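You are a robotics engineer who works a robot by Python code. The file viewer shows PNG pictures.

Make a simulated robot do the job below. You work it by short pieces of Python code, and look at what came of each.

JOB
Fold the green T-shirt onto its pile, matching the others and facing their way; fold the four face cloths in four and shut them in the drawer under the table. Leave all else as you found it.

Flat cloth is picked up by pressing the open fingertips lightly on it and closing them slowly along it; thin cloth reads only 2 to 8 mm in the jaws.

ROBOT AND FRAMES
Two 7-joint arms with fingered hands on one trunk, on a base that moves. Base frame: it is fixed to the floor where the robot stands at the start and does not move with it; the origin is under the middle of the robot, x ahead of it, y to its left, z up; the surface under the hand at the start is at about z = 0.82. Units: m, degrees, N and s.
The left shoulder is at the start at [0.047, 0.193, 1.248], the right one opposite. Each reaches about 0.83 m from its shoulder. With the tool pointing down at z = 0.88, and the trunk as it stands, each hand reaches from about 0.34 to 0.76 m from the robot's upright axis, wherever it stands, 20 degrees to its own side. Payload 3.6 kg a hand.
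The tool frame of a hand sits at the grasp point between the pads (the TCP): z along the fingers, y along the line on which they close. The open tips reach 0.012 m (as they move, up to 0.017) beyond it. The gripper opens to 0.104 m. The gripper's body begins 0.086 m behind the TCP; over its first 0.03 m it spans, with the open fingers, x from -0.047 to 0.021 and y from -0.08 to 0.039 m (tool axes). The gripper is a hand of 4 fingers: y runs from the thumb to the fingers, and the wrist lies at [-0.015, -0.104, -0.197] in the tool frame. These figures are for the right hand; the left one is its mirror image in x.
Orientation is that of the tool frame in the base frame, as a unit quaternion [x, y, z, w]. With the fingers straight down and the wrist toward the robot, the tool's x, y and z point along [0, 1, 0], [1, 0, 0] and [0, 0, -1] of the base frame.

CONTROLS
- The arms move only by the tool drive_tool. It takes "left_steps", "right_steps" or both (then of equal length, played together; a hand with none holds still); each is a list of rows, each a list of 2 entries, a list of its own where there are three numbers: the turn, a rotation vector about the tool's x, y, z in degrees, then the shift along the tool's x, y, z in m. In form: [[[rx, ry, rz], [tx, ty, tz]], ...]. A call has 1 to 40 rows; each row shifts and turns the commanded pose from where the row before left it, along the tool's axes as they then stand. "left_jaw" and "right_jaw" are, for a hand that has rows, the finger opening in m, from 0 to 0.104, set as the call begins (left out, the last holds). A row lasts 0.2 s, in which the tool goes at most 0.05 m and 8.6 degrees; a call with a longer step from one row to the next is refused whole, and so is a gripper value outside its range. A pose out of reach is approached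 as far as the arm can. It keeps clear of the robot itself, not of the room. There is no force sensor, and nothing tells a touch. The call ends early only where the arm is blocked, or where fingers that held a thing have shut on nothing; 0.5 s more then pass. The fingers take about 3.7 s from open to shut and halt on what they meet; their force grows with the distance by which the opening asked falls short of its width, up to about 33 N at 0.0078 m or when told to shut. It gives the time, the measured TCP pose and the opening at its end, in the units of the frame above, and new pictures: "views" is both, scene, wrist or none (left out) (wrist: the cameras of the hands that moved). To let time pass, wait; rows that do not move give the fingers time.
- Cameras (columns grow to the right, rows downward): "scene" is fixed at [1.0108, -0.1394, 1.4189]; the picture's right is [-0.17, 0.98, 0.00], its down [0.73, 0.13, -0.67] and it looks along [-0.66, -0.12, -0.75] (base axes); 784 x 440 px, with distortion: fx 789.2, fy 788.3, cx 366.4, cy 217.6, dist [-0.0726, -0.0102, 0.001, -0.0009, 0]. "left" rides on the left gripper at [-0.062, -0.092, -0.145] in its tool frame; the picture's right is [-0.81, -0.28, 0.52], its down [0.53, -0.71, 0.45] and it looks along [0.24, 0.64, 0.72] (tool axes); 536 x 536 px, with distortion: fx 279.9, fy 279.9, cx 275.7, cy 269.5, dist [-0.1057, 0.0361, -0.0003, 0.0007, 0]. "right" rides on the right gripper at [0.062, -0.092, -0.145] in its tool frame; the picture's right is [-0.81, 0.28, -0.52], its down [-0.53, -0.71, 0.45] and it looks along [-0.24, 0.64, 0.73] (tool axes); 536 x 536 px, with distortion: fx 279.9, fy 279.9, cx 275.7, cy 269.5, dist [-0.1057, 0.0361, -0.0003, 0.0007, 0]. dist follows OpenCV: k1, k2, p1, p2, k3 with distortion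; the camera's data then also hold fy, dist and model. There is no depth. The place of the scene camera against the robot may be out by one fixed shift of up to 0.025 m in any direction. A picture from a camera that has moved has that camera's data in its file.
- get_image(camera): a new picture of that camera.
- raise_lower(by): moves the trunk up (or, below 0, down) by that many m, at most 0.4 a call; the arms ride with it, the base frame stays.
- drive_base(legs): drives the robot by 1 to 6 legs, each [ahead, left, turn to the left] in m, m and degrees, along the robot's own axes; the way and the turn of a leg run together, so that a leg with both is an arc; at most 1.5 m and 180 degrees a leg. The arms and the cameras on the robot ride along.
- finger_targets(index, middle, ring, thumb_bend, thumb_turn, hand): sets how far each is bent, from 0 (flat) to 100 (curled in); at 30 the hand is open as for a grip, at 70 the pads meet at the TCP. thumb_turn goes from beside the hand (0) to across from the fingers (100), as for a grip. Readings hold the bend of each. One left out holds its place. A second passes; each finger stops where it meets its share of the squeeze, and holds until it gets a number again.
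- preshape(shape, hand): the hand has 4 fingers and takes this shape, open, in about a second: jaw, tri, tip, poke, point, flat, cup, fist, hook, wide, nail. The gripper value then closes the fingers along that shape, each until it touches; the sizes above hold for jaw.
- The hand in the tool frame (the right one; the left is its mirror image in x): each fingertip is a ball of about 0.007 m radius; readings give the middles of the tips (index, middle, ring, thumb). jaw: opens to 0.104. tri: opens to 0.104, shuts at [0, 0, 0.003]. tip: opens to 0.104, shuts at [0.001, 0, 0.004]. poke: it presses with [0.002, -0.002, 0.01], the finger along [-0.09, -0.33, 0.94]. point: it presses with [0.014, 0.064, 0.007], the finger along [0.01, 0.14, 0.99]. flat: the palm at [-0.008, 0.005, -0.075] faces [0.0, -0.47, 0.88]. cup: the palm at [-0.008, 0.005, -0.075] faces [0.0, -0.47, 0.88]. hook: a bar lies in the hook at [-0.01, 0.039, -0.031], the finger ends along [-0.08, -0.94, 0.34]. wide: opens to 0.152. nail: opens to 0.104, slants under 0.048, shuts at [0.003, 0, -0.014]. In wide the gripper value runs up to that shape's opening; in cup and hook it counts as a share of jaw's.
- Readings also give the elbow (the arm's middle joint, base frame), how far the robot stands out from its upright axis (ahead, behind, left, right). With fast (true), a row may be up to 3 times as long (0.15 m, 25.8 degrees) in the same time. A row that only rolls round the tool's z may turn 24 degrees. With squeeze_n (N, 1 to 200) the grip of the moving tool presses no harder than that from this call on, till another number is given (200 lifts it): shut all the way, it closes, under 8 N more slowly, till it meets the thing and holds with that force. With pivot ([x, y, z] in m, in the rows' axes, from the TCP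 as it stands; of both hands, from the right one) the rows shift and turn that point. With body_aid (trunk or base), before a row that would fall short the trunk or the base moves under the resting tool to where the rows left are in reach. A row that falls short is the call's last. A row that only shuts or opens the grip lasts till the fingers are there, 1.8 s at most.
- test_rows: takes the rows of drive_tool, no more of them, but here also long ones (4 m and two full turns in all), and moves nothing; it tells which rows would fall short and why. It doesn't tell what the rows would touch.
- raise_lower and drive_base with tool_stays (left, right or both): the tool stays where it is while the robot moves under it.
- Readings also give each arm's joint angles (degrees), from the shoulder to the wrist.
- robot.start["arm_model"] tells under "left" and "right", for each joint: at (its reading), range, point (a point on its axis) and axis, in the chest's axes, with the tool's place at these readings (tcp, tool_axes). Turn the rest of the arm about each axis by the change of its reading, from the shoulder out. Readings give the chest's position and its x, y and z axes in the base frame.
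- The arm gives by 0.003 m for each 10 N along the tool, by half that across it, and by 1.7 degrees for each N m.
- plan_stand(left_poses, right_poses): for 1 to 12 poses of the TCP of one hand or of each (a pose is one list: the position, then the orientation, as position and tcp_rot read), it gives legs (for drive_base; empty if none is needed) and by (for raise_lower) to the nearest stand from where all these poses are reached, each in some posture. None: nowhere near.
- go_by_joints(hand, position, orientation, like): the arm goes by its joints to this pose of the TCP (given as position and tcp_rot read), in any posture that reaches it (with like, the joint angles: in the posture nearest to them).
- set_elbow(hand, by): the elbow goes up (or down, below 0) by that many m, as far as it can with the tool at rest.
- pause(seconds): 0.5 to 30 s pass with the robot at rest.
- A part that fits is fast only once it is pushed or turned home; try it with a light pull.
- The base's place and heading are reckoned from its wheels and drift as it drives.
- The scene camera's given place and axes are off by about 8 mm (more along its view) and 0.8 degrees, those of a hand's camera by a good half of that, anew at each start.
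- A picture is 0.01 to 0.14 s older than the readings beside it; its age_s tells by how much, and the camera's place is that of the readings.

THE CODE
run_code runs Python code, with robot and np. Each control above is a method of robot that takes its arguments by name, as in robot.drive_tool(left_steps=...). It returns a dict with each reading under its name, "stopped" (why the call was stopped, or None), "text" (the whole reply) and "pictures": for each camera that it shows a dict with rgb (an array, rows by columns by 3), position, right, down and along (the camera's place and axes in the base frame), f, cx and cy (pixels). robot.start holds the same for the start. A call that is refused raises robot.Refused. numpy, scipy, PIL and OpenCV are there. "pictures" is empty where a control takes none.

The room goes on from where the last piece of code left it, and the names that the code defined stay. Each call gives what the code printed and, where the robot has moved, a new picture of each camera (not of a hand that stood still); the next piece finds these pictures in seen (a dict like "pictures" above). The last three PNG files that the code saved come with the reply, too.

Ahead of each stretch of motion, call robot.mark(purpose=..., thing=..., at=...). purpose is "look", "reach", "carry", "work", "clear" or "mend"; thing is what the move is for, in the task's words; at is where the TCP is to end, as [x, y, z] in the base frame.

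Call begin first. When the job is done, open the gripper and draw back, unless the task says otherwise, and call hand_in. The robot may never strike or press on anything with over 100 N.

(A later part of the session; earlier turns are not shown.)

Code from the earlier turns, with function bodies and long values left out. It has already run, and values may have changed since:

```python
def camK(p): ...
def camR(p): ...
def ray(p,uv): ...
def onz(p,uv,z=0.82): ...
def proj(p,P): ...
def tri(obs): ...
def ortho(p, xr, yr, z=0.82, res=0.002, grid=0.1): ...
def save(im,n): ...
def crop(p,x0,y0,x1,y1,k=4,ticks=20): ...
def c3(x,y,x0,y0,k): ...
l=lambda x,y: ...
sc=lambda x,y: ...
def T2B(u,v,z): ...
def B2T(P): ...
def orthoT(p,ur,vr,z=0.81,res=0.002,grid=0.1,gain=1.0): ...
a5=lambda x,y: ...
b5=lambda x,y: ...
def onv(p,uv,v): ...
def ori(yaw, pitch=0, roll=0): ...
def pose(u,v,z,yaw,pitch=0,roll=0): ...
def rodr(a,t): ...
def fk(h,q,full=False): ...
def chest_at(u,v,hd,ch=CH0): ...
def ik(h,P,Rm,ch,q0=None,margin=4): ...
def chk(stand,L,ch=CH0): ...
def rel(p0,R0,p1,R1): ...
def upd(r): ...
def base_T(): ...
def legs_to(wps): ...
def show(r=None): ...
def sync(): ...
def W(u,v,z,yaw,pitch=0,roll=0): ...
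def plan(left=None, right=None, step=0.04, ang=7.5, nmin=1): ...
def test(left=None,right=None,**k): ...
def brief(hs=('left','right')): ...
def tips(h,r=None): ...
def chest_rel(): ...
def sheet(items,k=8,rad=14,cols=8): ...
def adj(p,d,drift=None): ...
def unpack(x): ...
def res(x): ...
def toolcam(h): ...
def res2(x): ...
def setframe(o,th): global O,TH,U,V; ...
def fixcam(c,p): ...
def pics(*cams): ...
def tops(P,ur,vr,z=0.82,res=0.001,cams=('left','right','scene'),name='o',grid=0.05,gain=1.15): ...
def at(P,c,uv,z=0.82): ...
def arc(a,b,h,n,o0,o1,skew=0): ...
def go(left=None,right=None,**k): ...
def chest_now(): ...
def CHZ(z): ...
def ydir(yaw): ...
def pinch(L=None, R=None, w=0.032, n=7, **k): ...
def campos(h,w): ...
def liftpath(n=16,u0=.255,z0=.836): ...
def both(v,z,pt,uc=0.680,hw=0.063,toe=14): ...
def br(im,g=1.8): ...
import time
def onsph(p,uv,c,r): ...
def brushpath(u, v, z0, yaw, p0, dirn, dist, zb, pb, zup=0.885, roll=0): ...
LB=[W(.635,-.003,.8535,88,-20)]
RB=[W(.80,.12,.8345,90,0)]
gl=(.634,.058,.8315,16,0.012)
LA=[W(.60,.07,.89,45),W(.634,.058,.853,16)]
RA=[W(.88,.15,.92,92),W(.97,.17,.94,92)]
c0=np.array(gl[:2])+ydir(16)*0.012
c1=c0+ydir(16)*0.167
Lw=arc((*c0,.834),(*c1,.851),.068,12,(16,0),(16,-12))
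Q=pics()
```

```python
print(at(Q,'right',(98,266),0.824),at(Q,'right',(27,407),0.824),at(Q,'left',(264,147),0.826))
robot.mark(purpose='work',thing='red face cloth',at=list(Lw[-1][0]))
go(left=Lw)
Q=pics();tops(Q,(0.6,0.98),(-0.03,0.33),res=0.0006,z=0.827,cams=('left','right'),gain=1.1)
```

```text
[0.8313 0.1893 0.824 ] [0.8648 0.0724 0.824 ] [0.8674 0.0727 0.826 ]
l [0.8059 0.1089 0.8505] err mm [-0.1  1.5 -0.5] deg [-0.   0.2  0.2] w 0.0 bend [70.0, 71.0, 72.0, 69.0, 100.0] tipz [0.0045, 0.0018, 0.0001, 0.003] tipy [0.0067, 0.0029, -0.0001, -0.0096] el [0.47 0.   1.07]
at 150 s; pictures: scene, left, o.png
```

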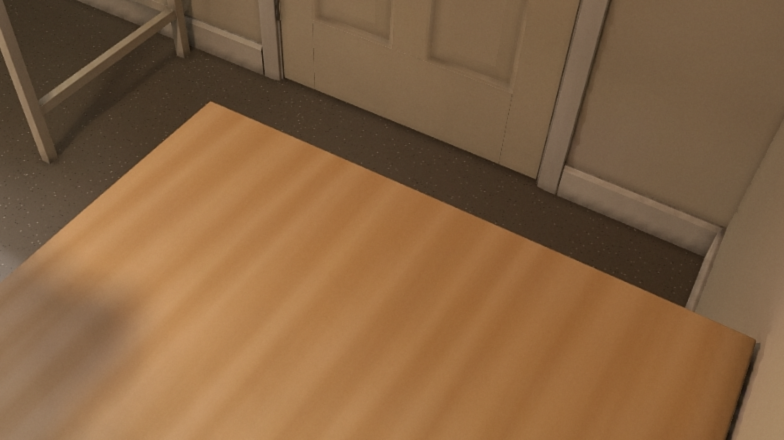

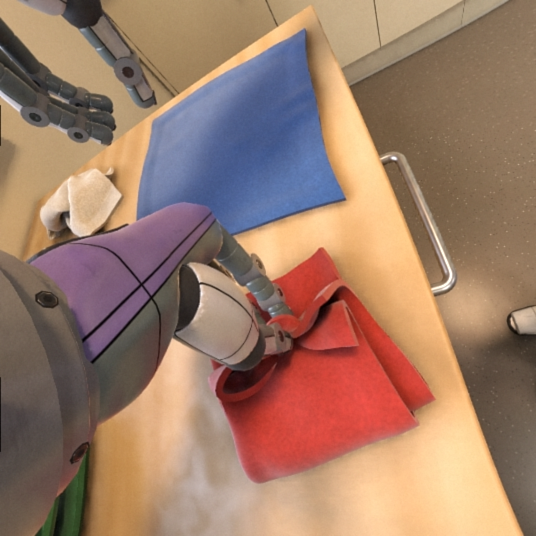

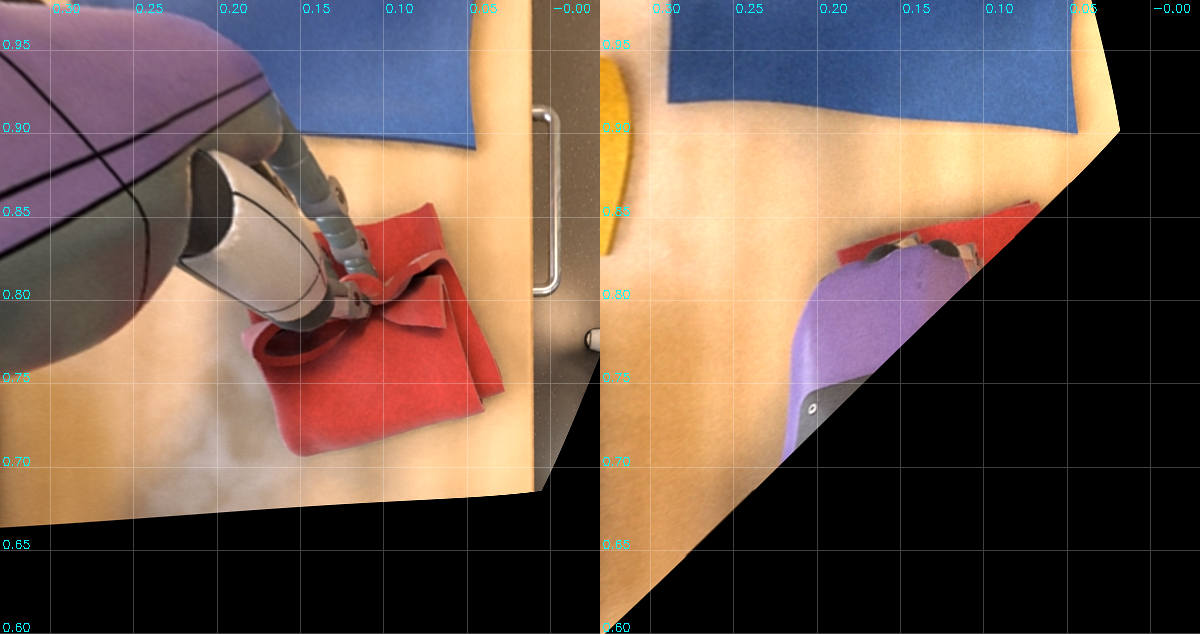

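```python
def relpath(u,v,z0,yaw,p0,fwd,zup=0.91,roll=0):
    d=ydir(yaw)*np.sign(fwd);c=np.array([u,v]);f=abs(fwd)
    return [W(*(c+d*f*a),z0+dz,yaw,p0*k,roll) for a,dz,k in ((0,0,1),(0,0,1),(0,.001,.8),(.1,.003,.6),(.2,.006,.4),(.35,.011,.2),(.5,.018,0),(.7,.03,0),(1,zup-z0,0))]
Lw=relpath(*c1,.851,16,-12,0.015,zup=0.915)
robot.mark(purpose='clear',thing='red face cloth',at=list(Lw[-1][0]))
go(left=Lw,lj=0.06)
time.sleep(1.0)
Q=pics();tops(Q,(0.6,0.98),(-0.03,0.33),res=0.0006,z=0.828,cams=('left','right'),gain=1.1)
```

```text
l [0.8196 0.1119 0.9146] err mm [-0.9  0.4 -0.4] deg [ 0.1 -0.1  0.1] w 0.0605 bend [47.0, 47.0, 47.0, 47.0, 100.0] tipz [0.004, 0.0044, -0.0002, 0.0027] tipy [0.037, 0.0364, 0.0383, -0.0381] el [ 0.45 -0.    1.07]
at 153 s; pictures: scene, left, o.png
```

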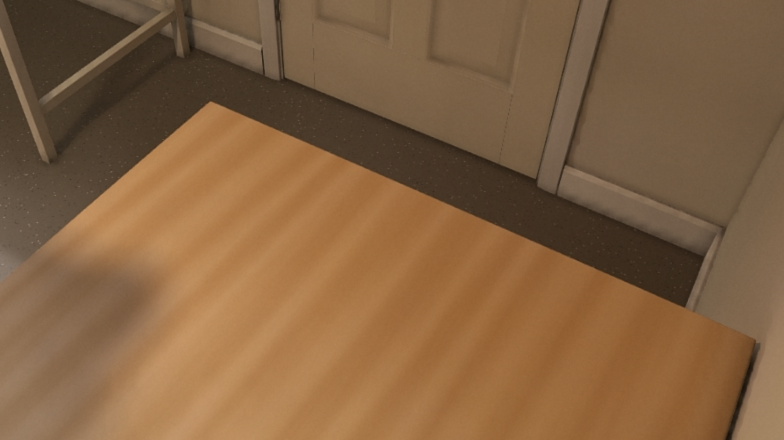

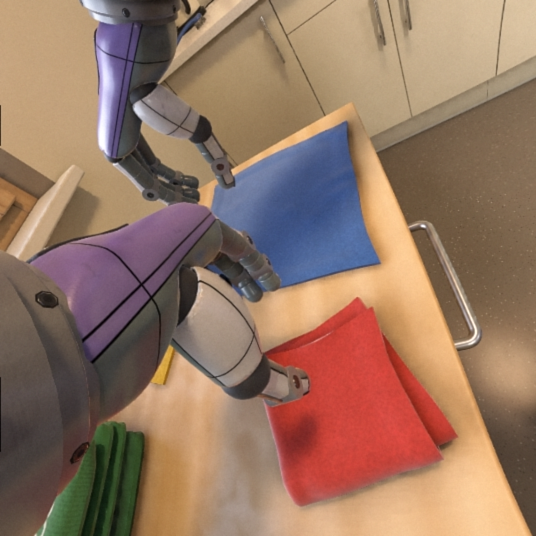

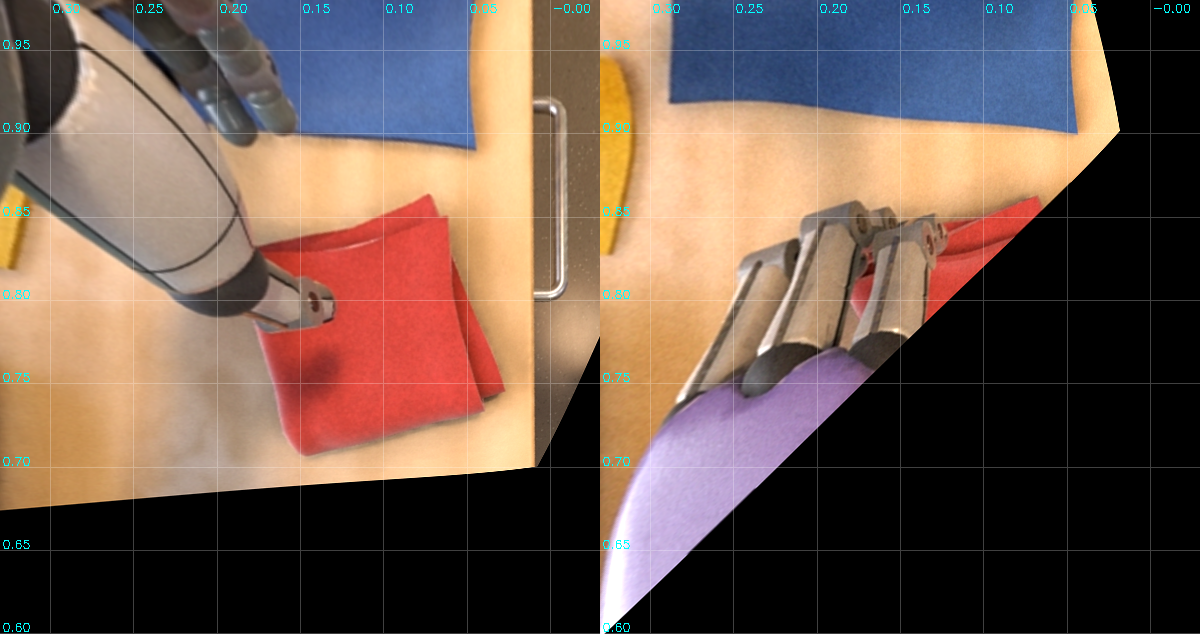

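```python
robot.mark(purpose='reach',thing='blue face cloth',at=list(T2B(.94,.27,.83)))
go(left=[W(.72,.12,.935,55),W(.63,.14,.95,85)],right=[W(.90,.16,.945,92),W(.84,.14,.95,95)],lj=0.03,step=0.04,ang=8.3)
r=upd(robot.drive_base(legs=legs_to([(1.03,-0.335,90)])));show();sync()
Q=pics();tops(Q,(0.65,1.25),(-0.05,0.62),res=0.0008,z=0.821,cams=('left','right'),gain=1.1)
```

```text
l [0.629  0.1409 0.9501] err mm [-1.   0.9  0.1] deg [ 0.1 -0.2 -0.2] w 0.0297 bend [59.0, 58.0, 58.0, 58.0, 100.0] tipz [0.0037, 0.0048, -0.0003, 0.0031] tipy [0.0219, 0.0219, 0.0236, -0.0234] el [ 0.34 -0.06  1.08]
r [0.8399 0.1411 0.9502] err mm [-0.1  1.1  0.2] deg [-0.  -0.3 -0. ] w 0.0284 bend [58.0, 58.0, 59.0, 59.0, 100.0] tipz [0.0043, 0.004, -0.0004, 0.003] tipy [0.0221, 0.0226, 0.0217, -0.0226] el [ 1.1  -0.08  1.03]
stopped: None t 158.9 base [ 1.022 -0.332 90.319] out [0.54, 0.26, 0.46, 0.45] trunk [-0.436, 0.1] chest [ 1.02   -0.2894  1.2139] pitch 24.8
  left [0.919  0.1416 0.9496] w 0.0297 q [81.6, 43.0, -64.2, 126.1, 37.2, -90.3, 65.2] el [ 0.632 -0.062  1.081]
  right [1.1293 0.1419 0.9502] w 0.0284 q [68.5, 39.6, -48.4, 127.3, 32.3, -96.2, 55.0] el [ 1.394 -0.077  1.035]
at 159 s; pictures: scene, right, left, o.png
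```

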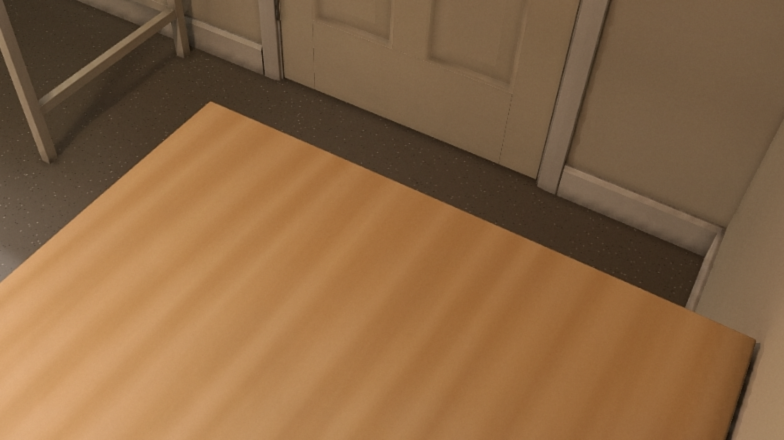

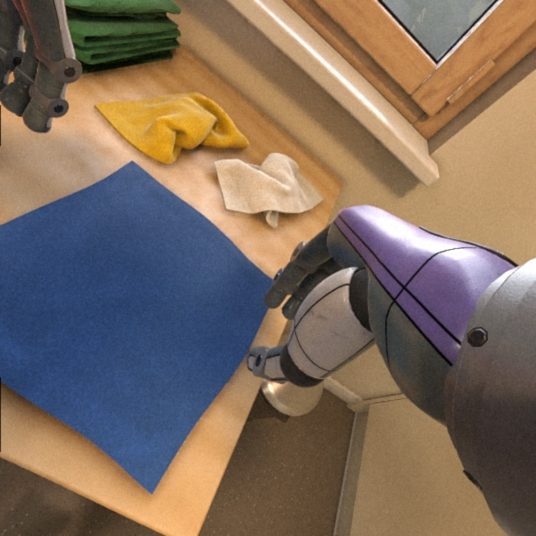

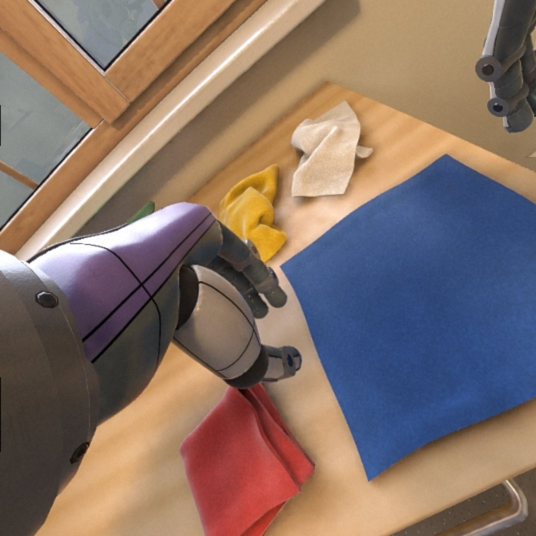

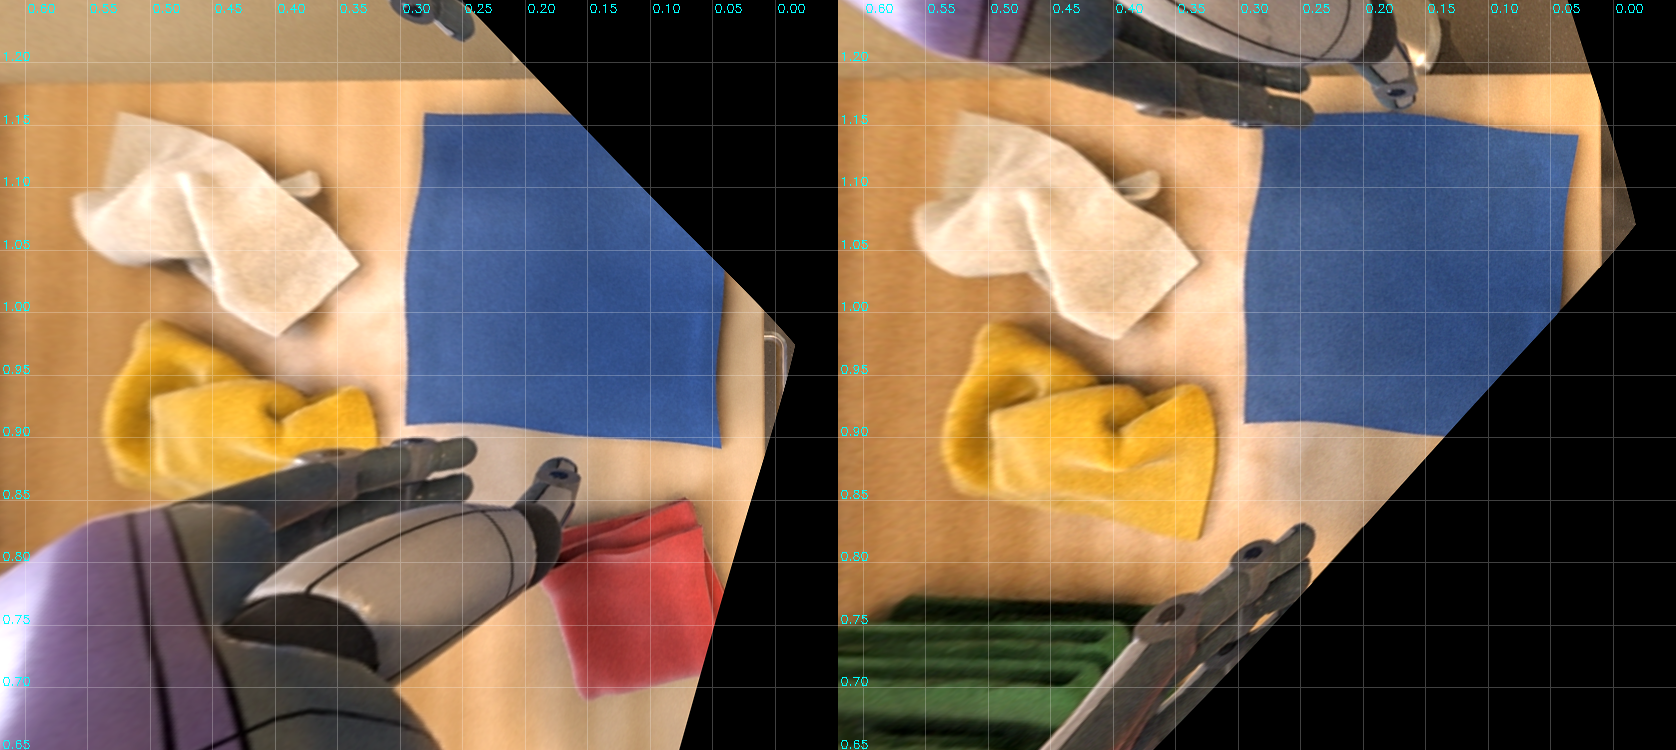

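```python
QB=Q
gl=(.934,.2755,.8315,84,-0.012);gr=(1.134,.2635,.8315,89,-0.012)
LA=[W(.93,.26,.885,84),W(*gl[:2],.85,84)];RA=[W(1.134,.25,.885,90),W(*gr[:2],.85,89)]
ev=ydir(86.4);l0=np.array(gl[:2])-ev*.012;r0=np.array(gr[:2])-ev*.012;l1=l0-ev*.168;r1=r0-ev*.168
Lw=arc((*l0,.834),(*l1,.846),.07,12,(84,0),(84,12));Rw=arc((*r0,.834),(*r1,.846),.07,12,(89,0),(89,12))
test(left=LA+Lw,right=RA+Rw)
robot.mark(purpose='reach',thing='blue face cloth',at=list(T2B(*gl[:3])))
go(left=LA,right=RA,step=0.035,quiet=True)
pinch(L=gl,R=gr,w=0.03)
QB2=pics()
```

```text
17 rows: every row is in reach
left fingertips at the last pose, as now bent (base frame): [[1.211, -0.679, 0.847], [1.196, -0.671, 0.847], [1.182, -0.664, 0.851], [1.185, -0.715, 0.838]]
right fingertips at the last pose, as now bent (base frame): [[1.379, -0.757, 0.847], [1.395, -0.763, 0.847], [1.41, -0.771, 0.85], [1.368, -0.8, 0.838]]
l [0.9348 0.2754 0.8338] err mm [ 0.8 -0.1  2.3] deg [-0.2  0.2 -0.1] w 0.0299 bend [59.0, 59.0, 58.0, 58.0, 100.0] tipz [0.0037, 0.0048, -0.0003, 0.0031] tipy [0.0219, 0.0219, 0.0236, -0.0234] el [ 0.71 -0.03  1.05]
r [1.1343 0.2636 0.834 ] err mm [0.3 0.1 2.5] deg [ 0.2  0.3 -0.2] w 0.0286 bend [58.0, 58.0, 59.0, 59.0, 100.0] tipz [0.0043, 0.004, -0.0004, 0.003] tipy [0.0221, 0.0226, 0.0217, -0.0226] el [ 1.34 -0.06  1.01]
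l [0.9342 0.2643 0.8347] err mm [1.5 0.7 3.2] deg [-0.3  0.2 -0.1] w 0.0 bend [68.0, 70.0, 72.0, 70.0, 100.0] tipz [0.0047, 0.0047, 0.0004, 0.004] tipy [0.005, 0.0029, 0.0, -0.0128] el [ 0.7  -0.04  1.04]
r [1.134  0.2515 0.8344] err mm [ 0.2 -0.   2.9] deg [ 0.2  0.4 -0.3] w 0.0 bend [67.0, 71.0, 72.0, 70.0, 100.0] tipz [0.0047, 0.0033, 0.0012, 0.0043] tipy [0.0044, 0.004, 0.0, -0.0107] el [ 1.34 -0.06  1.01]
at 163 s; pictures: scene, right, left
```

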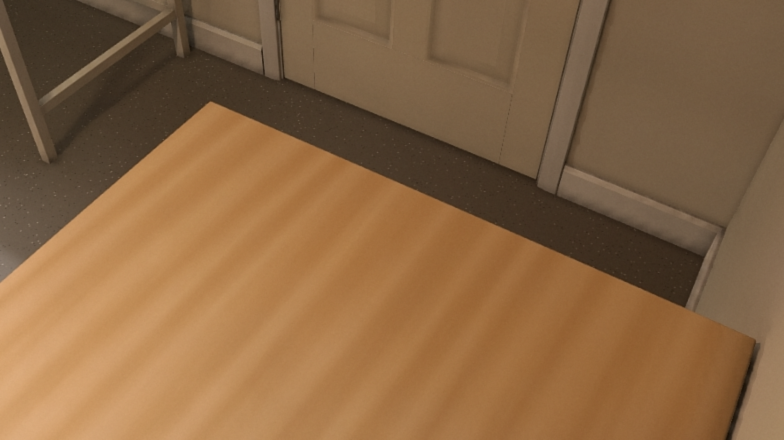

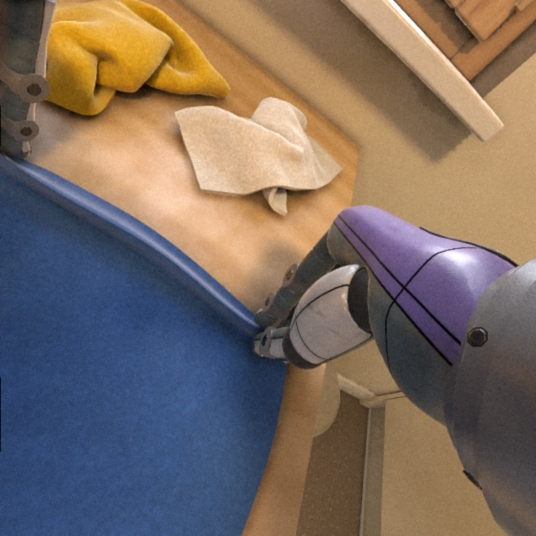

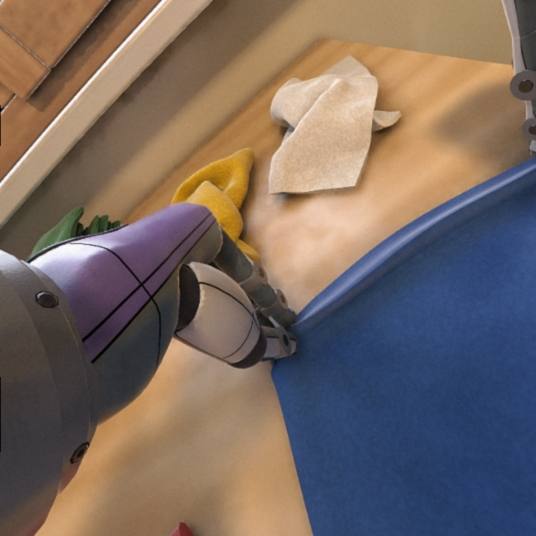

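```python
robot.mark(purpose='work',thing='blue face cloth',at=list(Lw[-1][0]))
go(left=Lw,right=Rw)
Q=pics();tops(Q,(0.83,1.22),(-0.03,0.33),res=0.0006,z=0.824,cams=('left','right'),gain=1.1)
```

```text
l [0.9237 0.0952 0.8468] err mm [ 1.  -0.7  0.8] deg [ 0.  -0.1 -0.3] w 0.0 bend [67.0, 71.0, 72.0, 71.0, 100.0] tipz [0.0047, 0.0037, 0.0004, 0.0044] tipy [0.005, 0.0033, 0.0, -0.0099] el [ 0.62 -0.13  1.02]
r [1.1231 0.083  0.8471] err mm [ 0.4 -0.9  1.1] deg [ 0.3 -0.1 -0.1] w 0.0 bend [67.0, 71.0, 72.0, 71.0, 100.0] tipz [0.0056, 0.0046, 0.0012, 0.0029] tipy [0.0065, 0.0038, 0.0, -0.0093] el [ 1.41 -0.16  0.98]
at 166 s; pictures: scene, right, left, o.png
```

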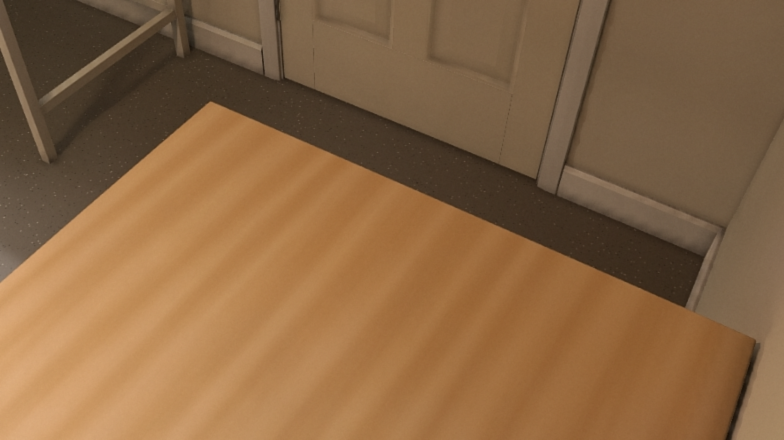

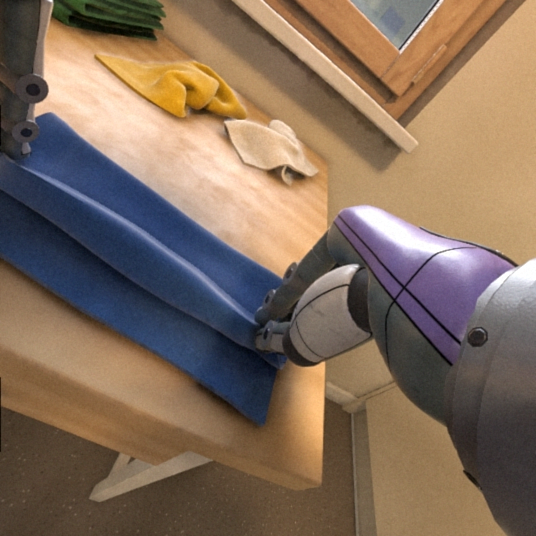

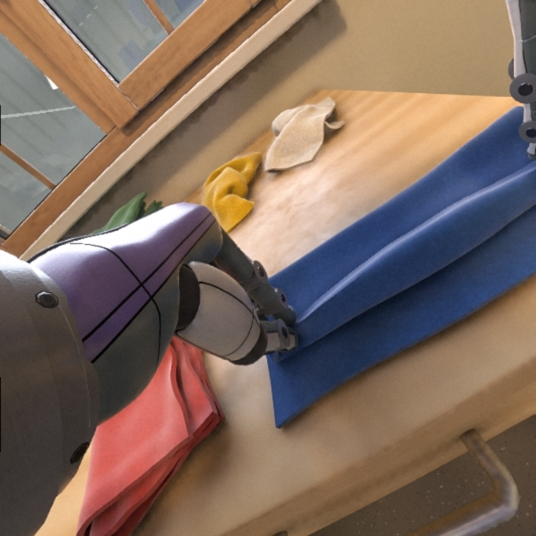

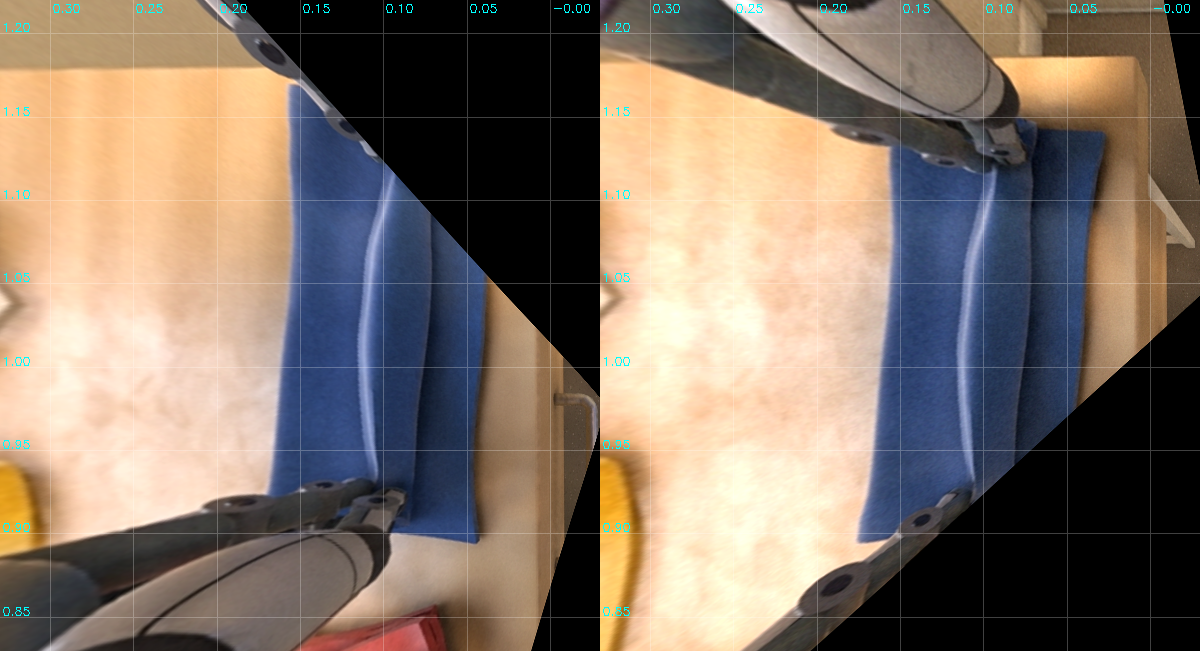

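```python
Lw=relpath(*l1,.846,84,12,-0.012,zup=0.90);Rw=relpath(*r1,.846,89,12,-0.012,zup=0.90)
robot.mark(purpose='clear',thing='blue face cloth',at=list(Lw[-1][0]))
go(left=Lw,right=Rw,lj=0.06,rj=0.06)
time.sleep(1.0)
Q=pics();tops(Q,(0.83,1.22),(-0.03,0.33),res=0.0006,z=0.824,cams=('left','right'),gain=1.1)
```

```text
l [0.9221 0.0832 0.9002] err mm [ 0.6 -0.7  0.2] deg [-0.2 -0.1  0.2] w 0.0598 bend [47.0, 47.0, 47.0, 47.0, 100.0] tipz [0.0038, 0.0045, 0.0001, 0.004] tipy [0.0368, 0.0372, 0.0383, -0.0379] el [ 0.62 -0.1   1.05]
r [1.1232 0.0713 0.9002] err mm [ 0.8 -0.5  0.2] deg [0.1 0.1 0. ] w 0.0601 bend [47.0, 47.0, 47.0, 48.0, 100.0] tipz [0.0047, 0.0045, 0.0002, 0.0027] tipy [0.0369, 0.0373, 0.0386, -0.0379] el [ 1.39 -0.12  1.  ]
at 169 s; pictures: scene, right, left, o.png
```

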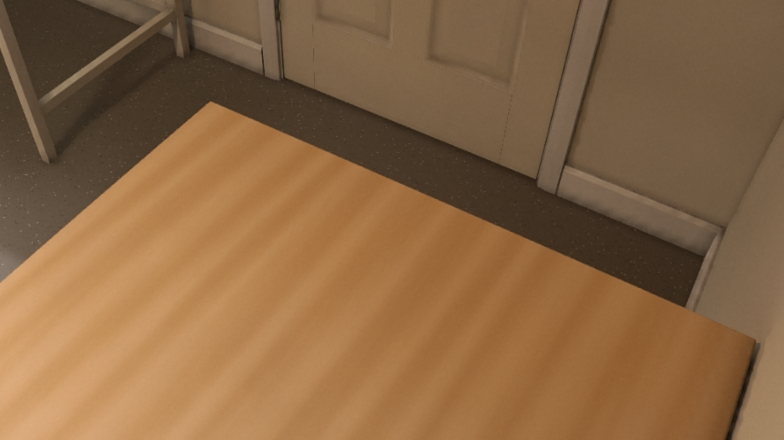

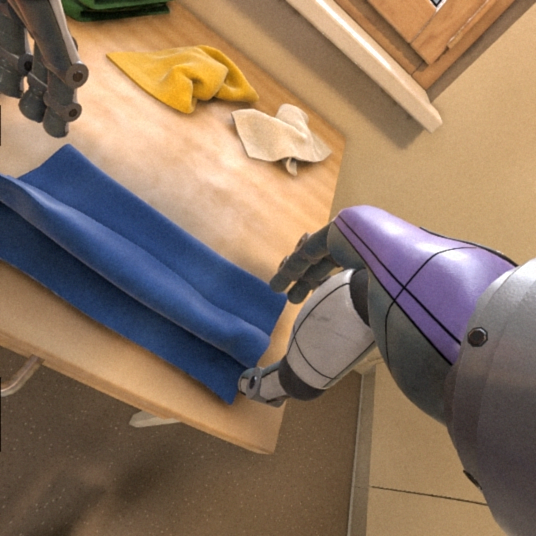

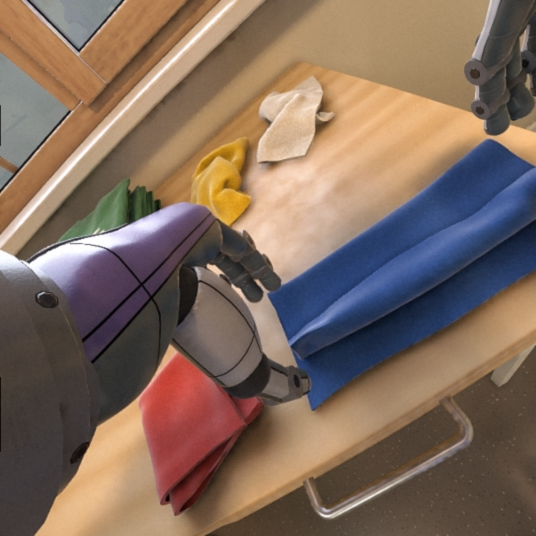

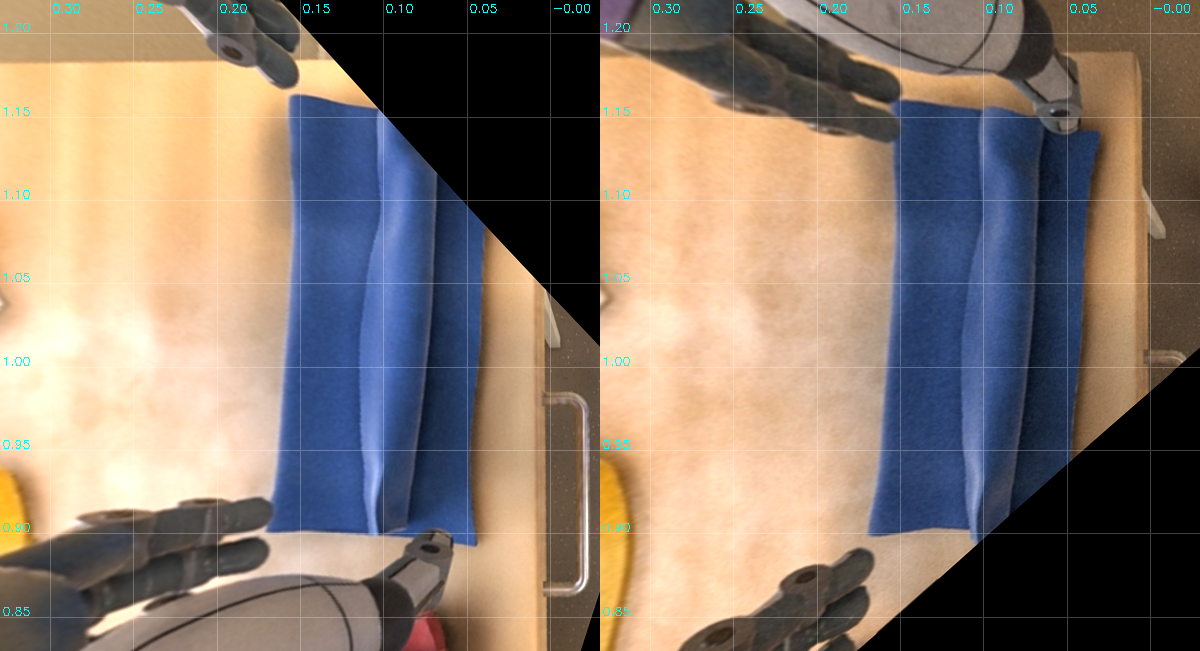

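```python
Q=pics();tops(Q,(0.83,1.22),(-0.03,0.33),res=0.0006,z=0.826,cams=('left','right'),gain=1.2)
```

```text
at 169 s; pictures: o.png
```

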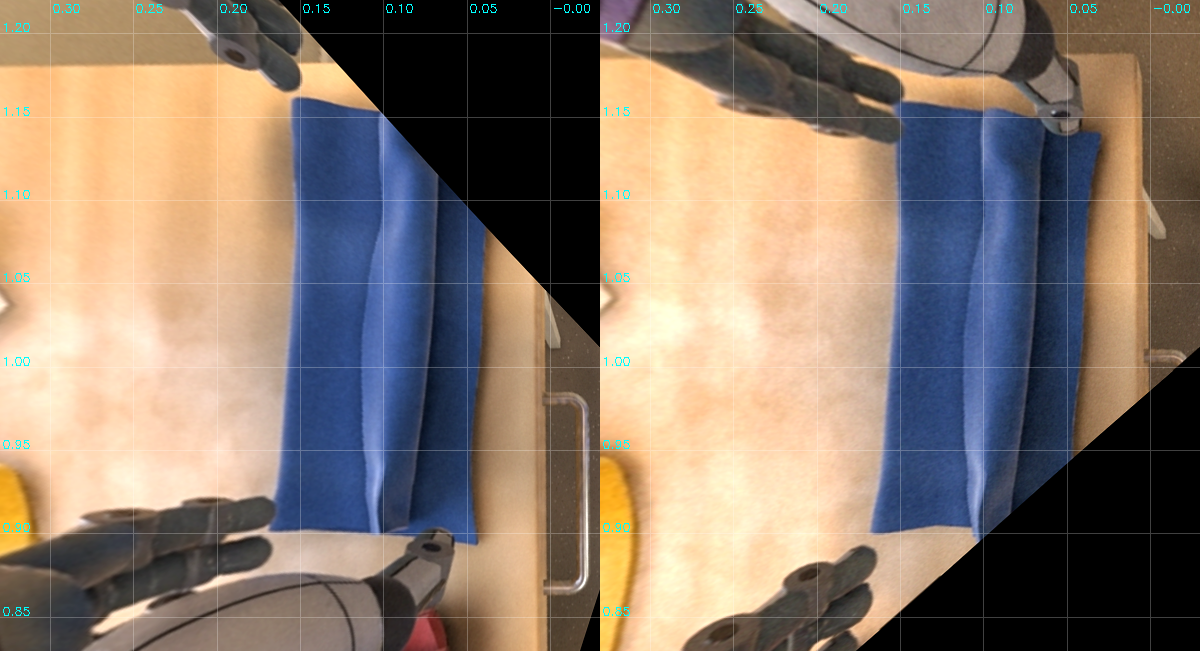

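```python
def spread_paths(u,v,yaw,zc=0.8355,w0=0.008,w1=0.07,pt=-4):
    n=int(round((w1-w0)/0.0056));d=ydir(yaw);c=np.array([u,v]);s=(w1-w0)/2
    return [W(*(c-d*s*min(1,(i+1)/(n-1))),zc+s*np.sin(np.radians(-pt))*min(1,(i+1)/(n-1)),yaw,pt) for i in range(n)],c-d*s
robot.mark(purpose='mend',thing='blue face cloth',at=list(T2B(.935,.138,.8355)))
go(left=[W(.935,.138,.865,85,-4),W(.935,.138,.848,85,-4),W(.935,.138,.8355,85,-4)],right=[W(1.125,.127,.865,88,-4),W(1.125,.127,.848,88,-4),W(1.125,.127,.8355,88,-4)],lj=0.008,rj=0.008,step=[.011,.006,.005])
Lw,lc=spread_paths(.935,.138,85);Rw,rc=spread_paths(1.125,.127,88)
go(left=Lw+[W(*lc,.885,85,0)],right=Rw+[W(*rc,.885,88,0)],lj=0.07,rj=0.07,step=0.02)
time.sleep(1.0)
Q=pics();tops(Q,(0.83,1.22),(-0.03,0.33),res=0.0006,z=0.825,cams=('left','right'),gain=1.2)
```

```text
l [0.9365 0.138  0.8375] err mm [1.5 0.  2. ] deg [-0.2 -0.2  0.1] w 0.0068 bend [67.0, 69.0, 67.0, 67.0, 100.0] tipz [0.0045, 0.0028, 0.0003, 0.0032] tipy [0.01, 0.0097, 0.0108, -0.0115] el [ 0.65 -0.08  1.03]
r [1.1256 0.1278 0.8378] err mm [0.6 0.8 2.3] deg [-0.1  0.3 -0.2] w 0.0075 bend [68.0, 68.0, 67.0, 67.0, 100.0] tipz [0.0028, 0.0033, -0.0001, 0.0032] tipy [0.0096, 0.0103, 0.0108, -0.0117] el [ 1.38 -0.11  0.99]
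l [0.9331 0.1069 0.8851] err mm [ 0.8 -0.2  0.1] deg [-0.  -0.1 -0.2] w 0.0603 bend [45.0, 45.0, 46.0, 49.0, 100.0] tipz [0.0038, 0.0037, 0.0005, 0.0035] tipy [0.0407, 0.04, 0.0381, -0.0399] el [ 0.64 -0.09  1.04]
r [1.1246 0.096  0.8851] err mm [ 0.7 -0.   0.1] deg [ 0.   0.2 -0.1] w 0.0695 bend [43.0, 44.0, 43.0, 44.0, 99.0] tipz [0.0034, 0.0044, 0.001, 0.003] tipy [0.0415, 0.0416, 0.0428, -0.0425] el [ 1.39 -0.12  1.  ]
at 175 s; pictures: scene, right, left, o.png
```

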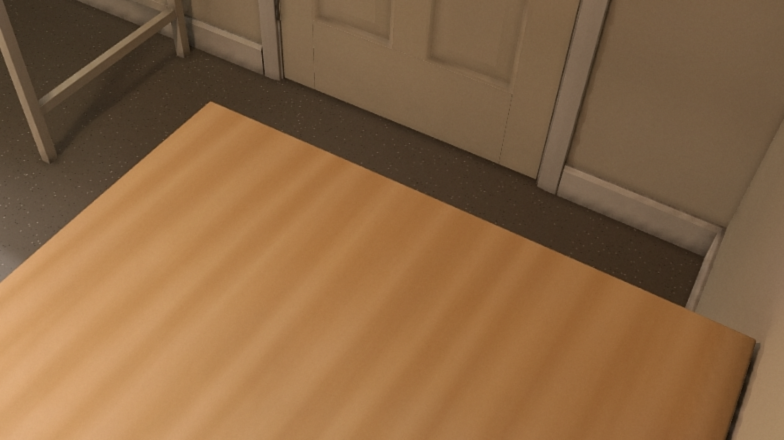

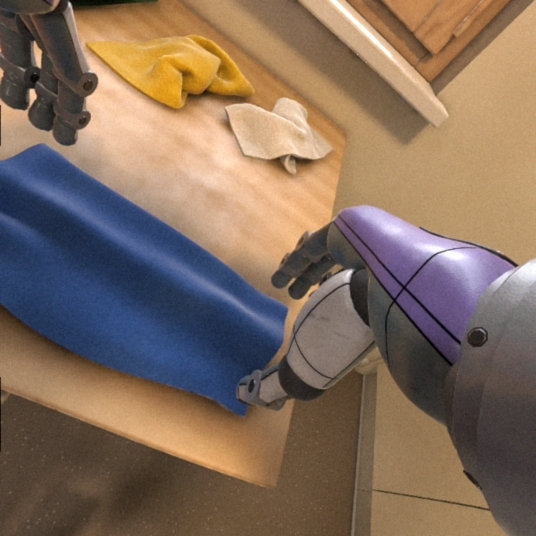

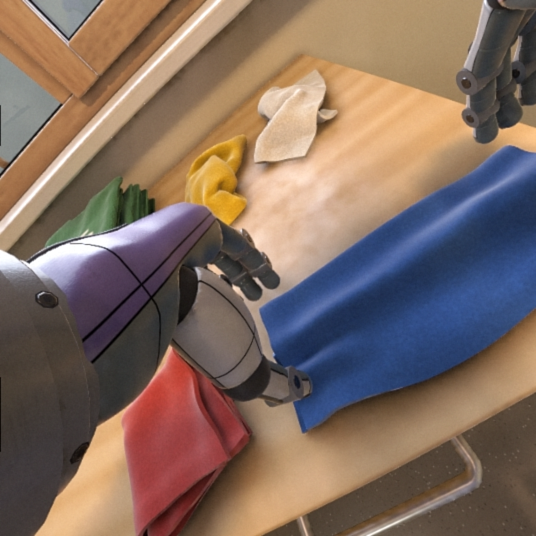

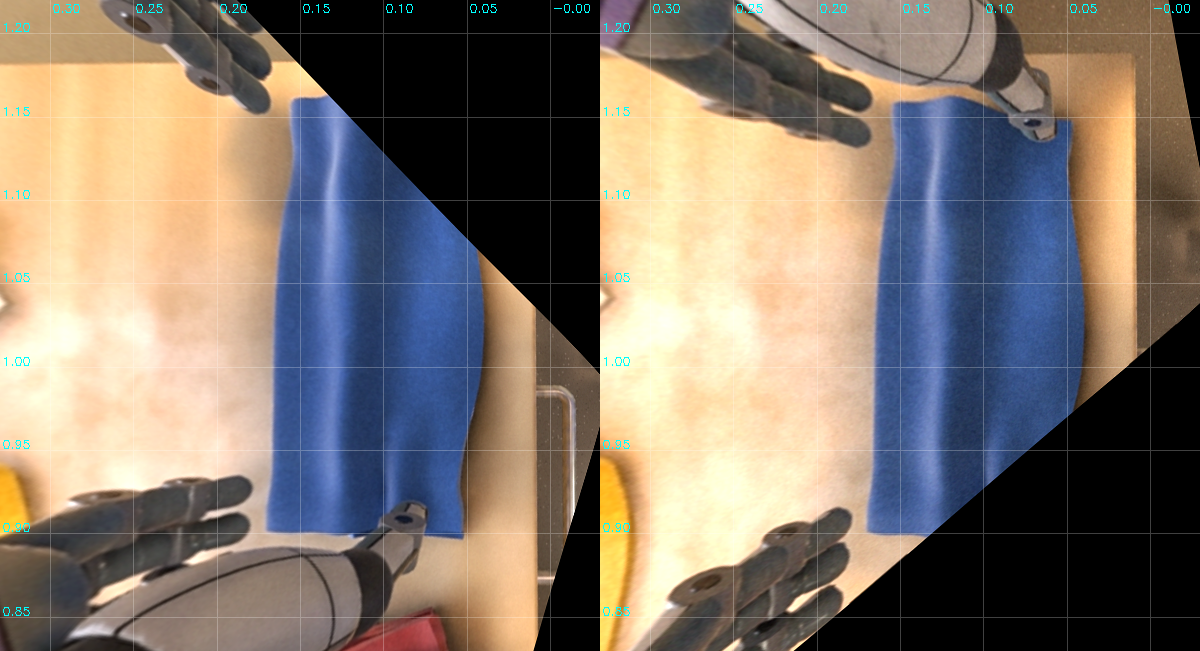

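```python
Q=pics();tops(Q,(0.83,1.22),(-0.03,0.33),res=0.0006,z=0.825,cams=('left','right'),gain=1.2)
save(np.hstack([br(crop(Q['left'],240,270,400,450,5),1.4),br(crop(Q['right'],170,260,330,440,5),1.4)]),'a')
```

```text
at 175 s; pictures: o.png, a.png
```

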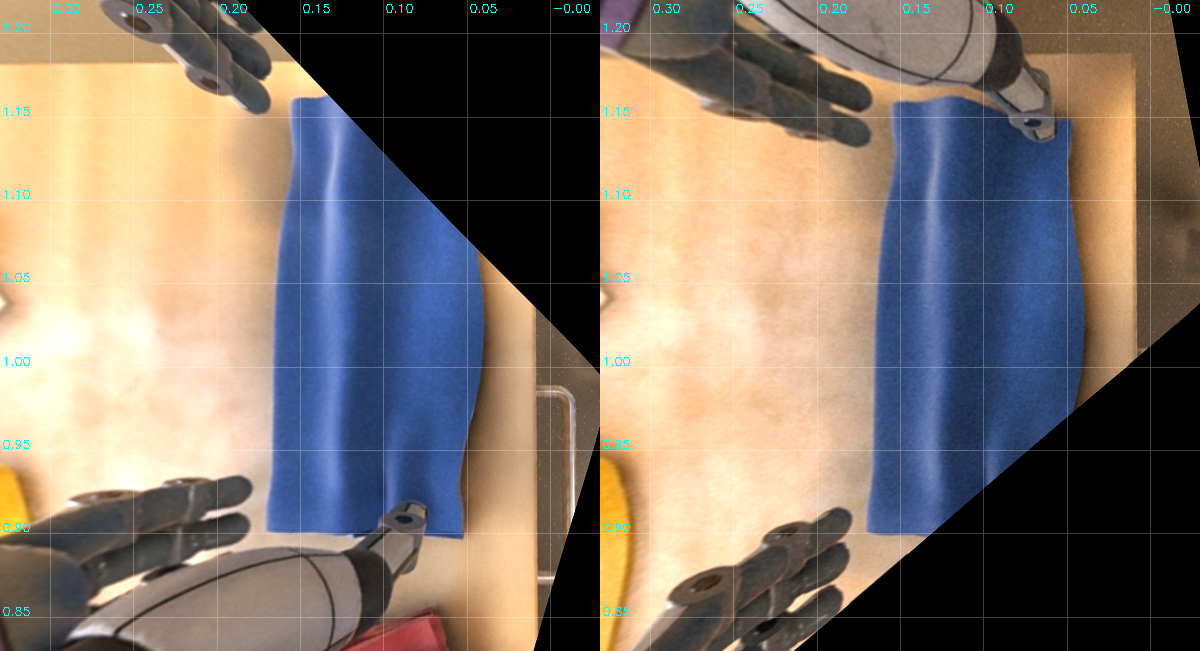

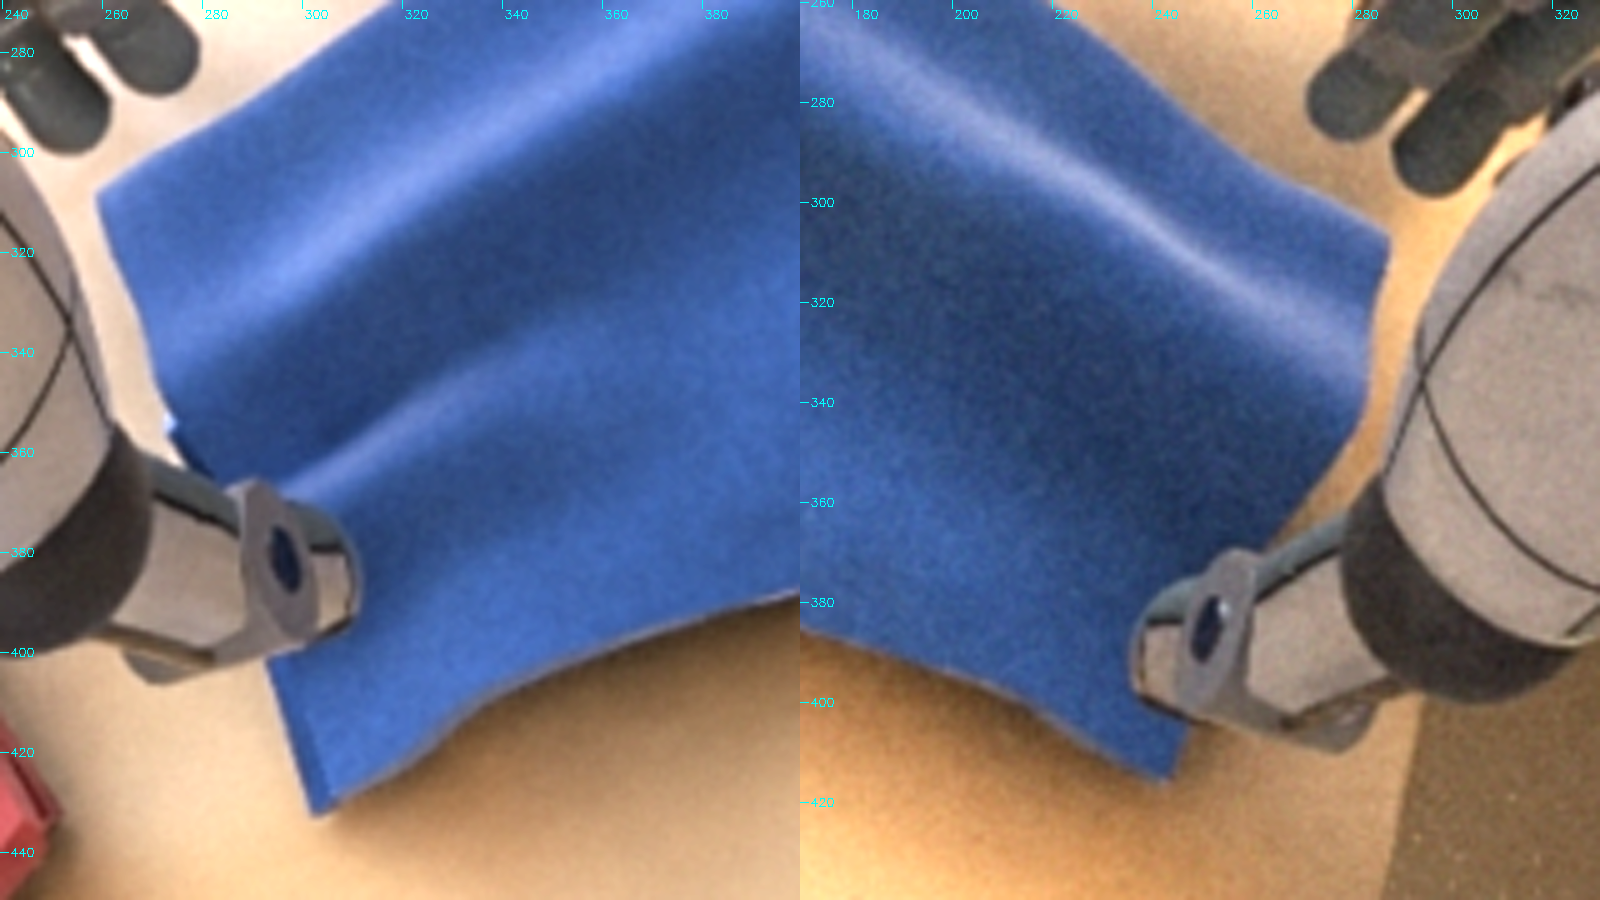

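```python
save(np.vstack([crop(QB['right'],85,75,335,235,6,10)]),'a')
save(np.hstack([crop(QB2['right'],30,0,240,125,5,10),crop(QB2['right'],165,90,350,215,5,10)]),'b')
save(np.hstack([crop(QB['left'],205,90,385,270,5,10),crop(QB2['left'],255,40,410,220,5,10)]),'c')
```

```text
at 175 s; pictures: a.png, b.png, c.png
```

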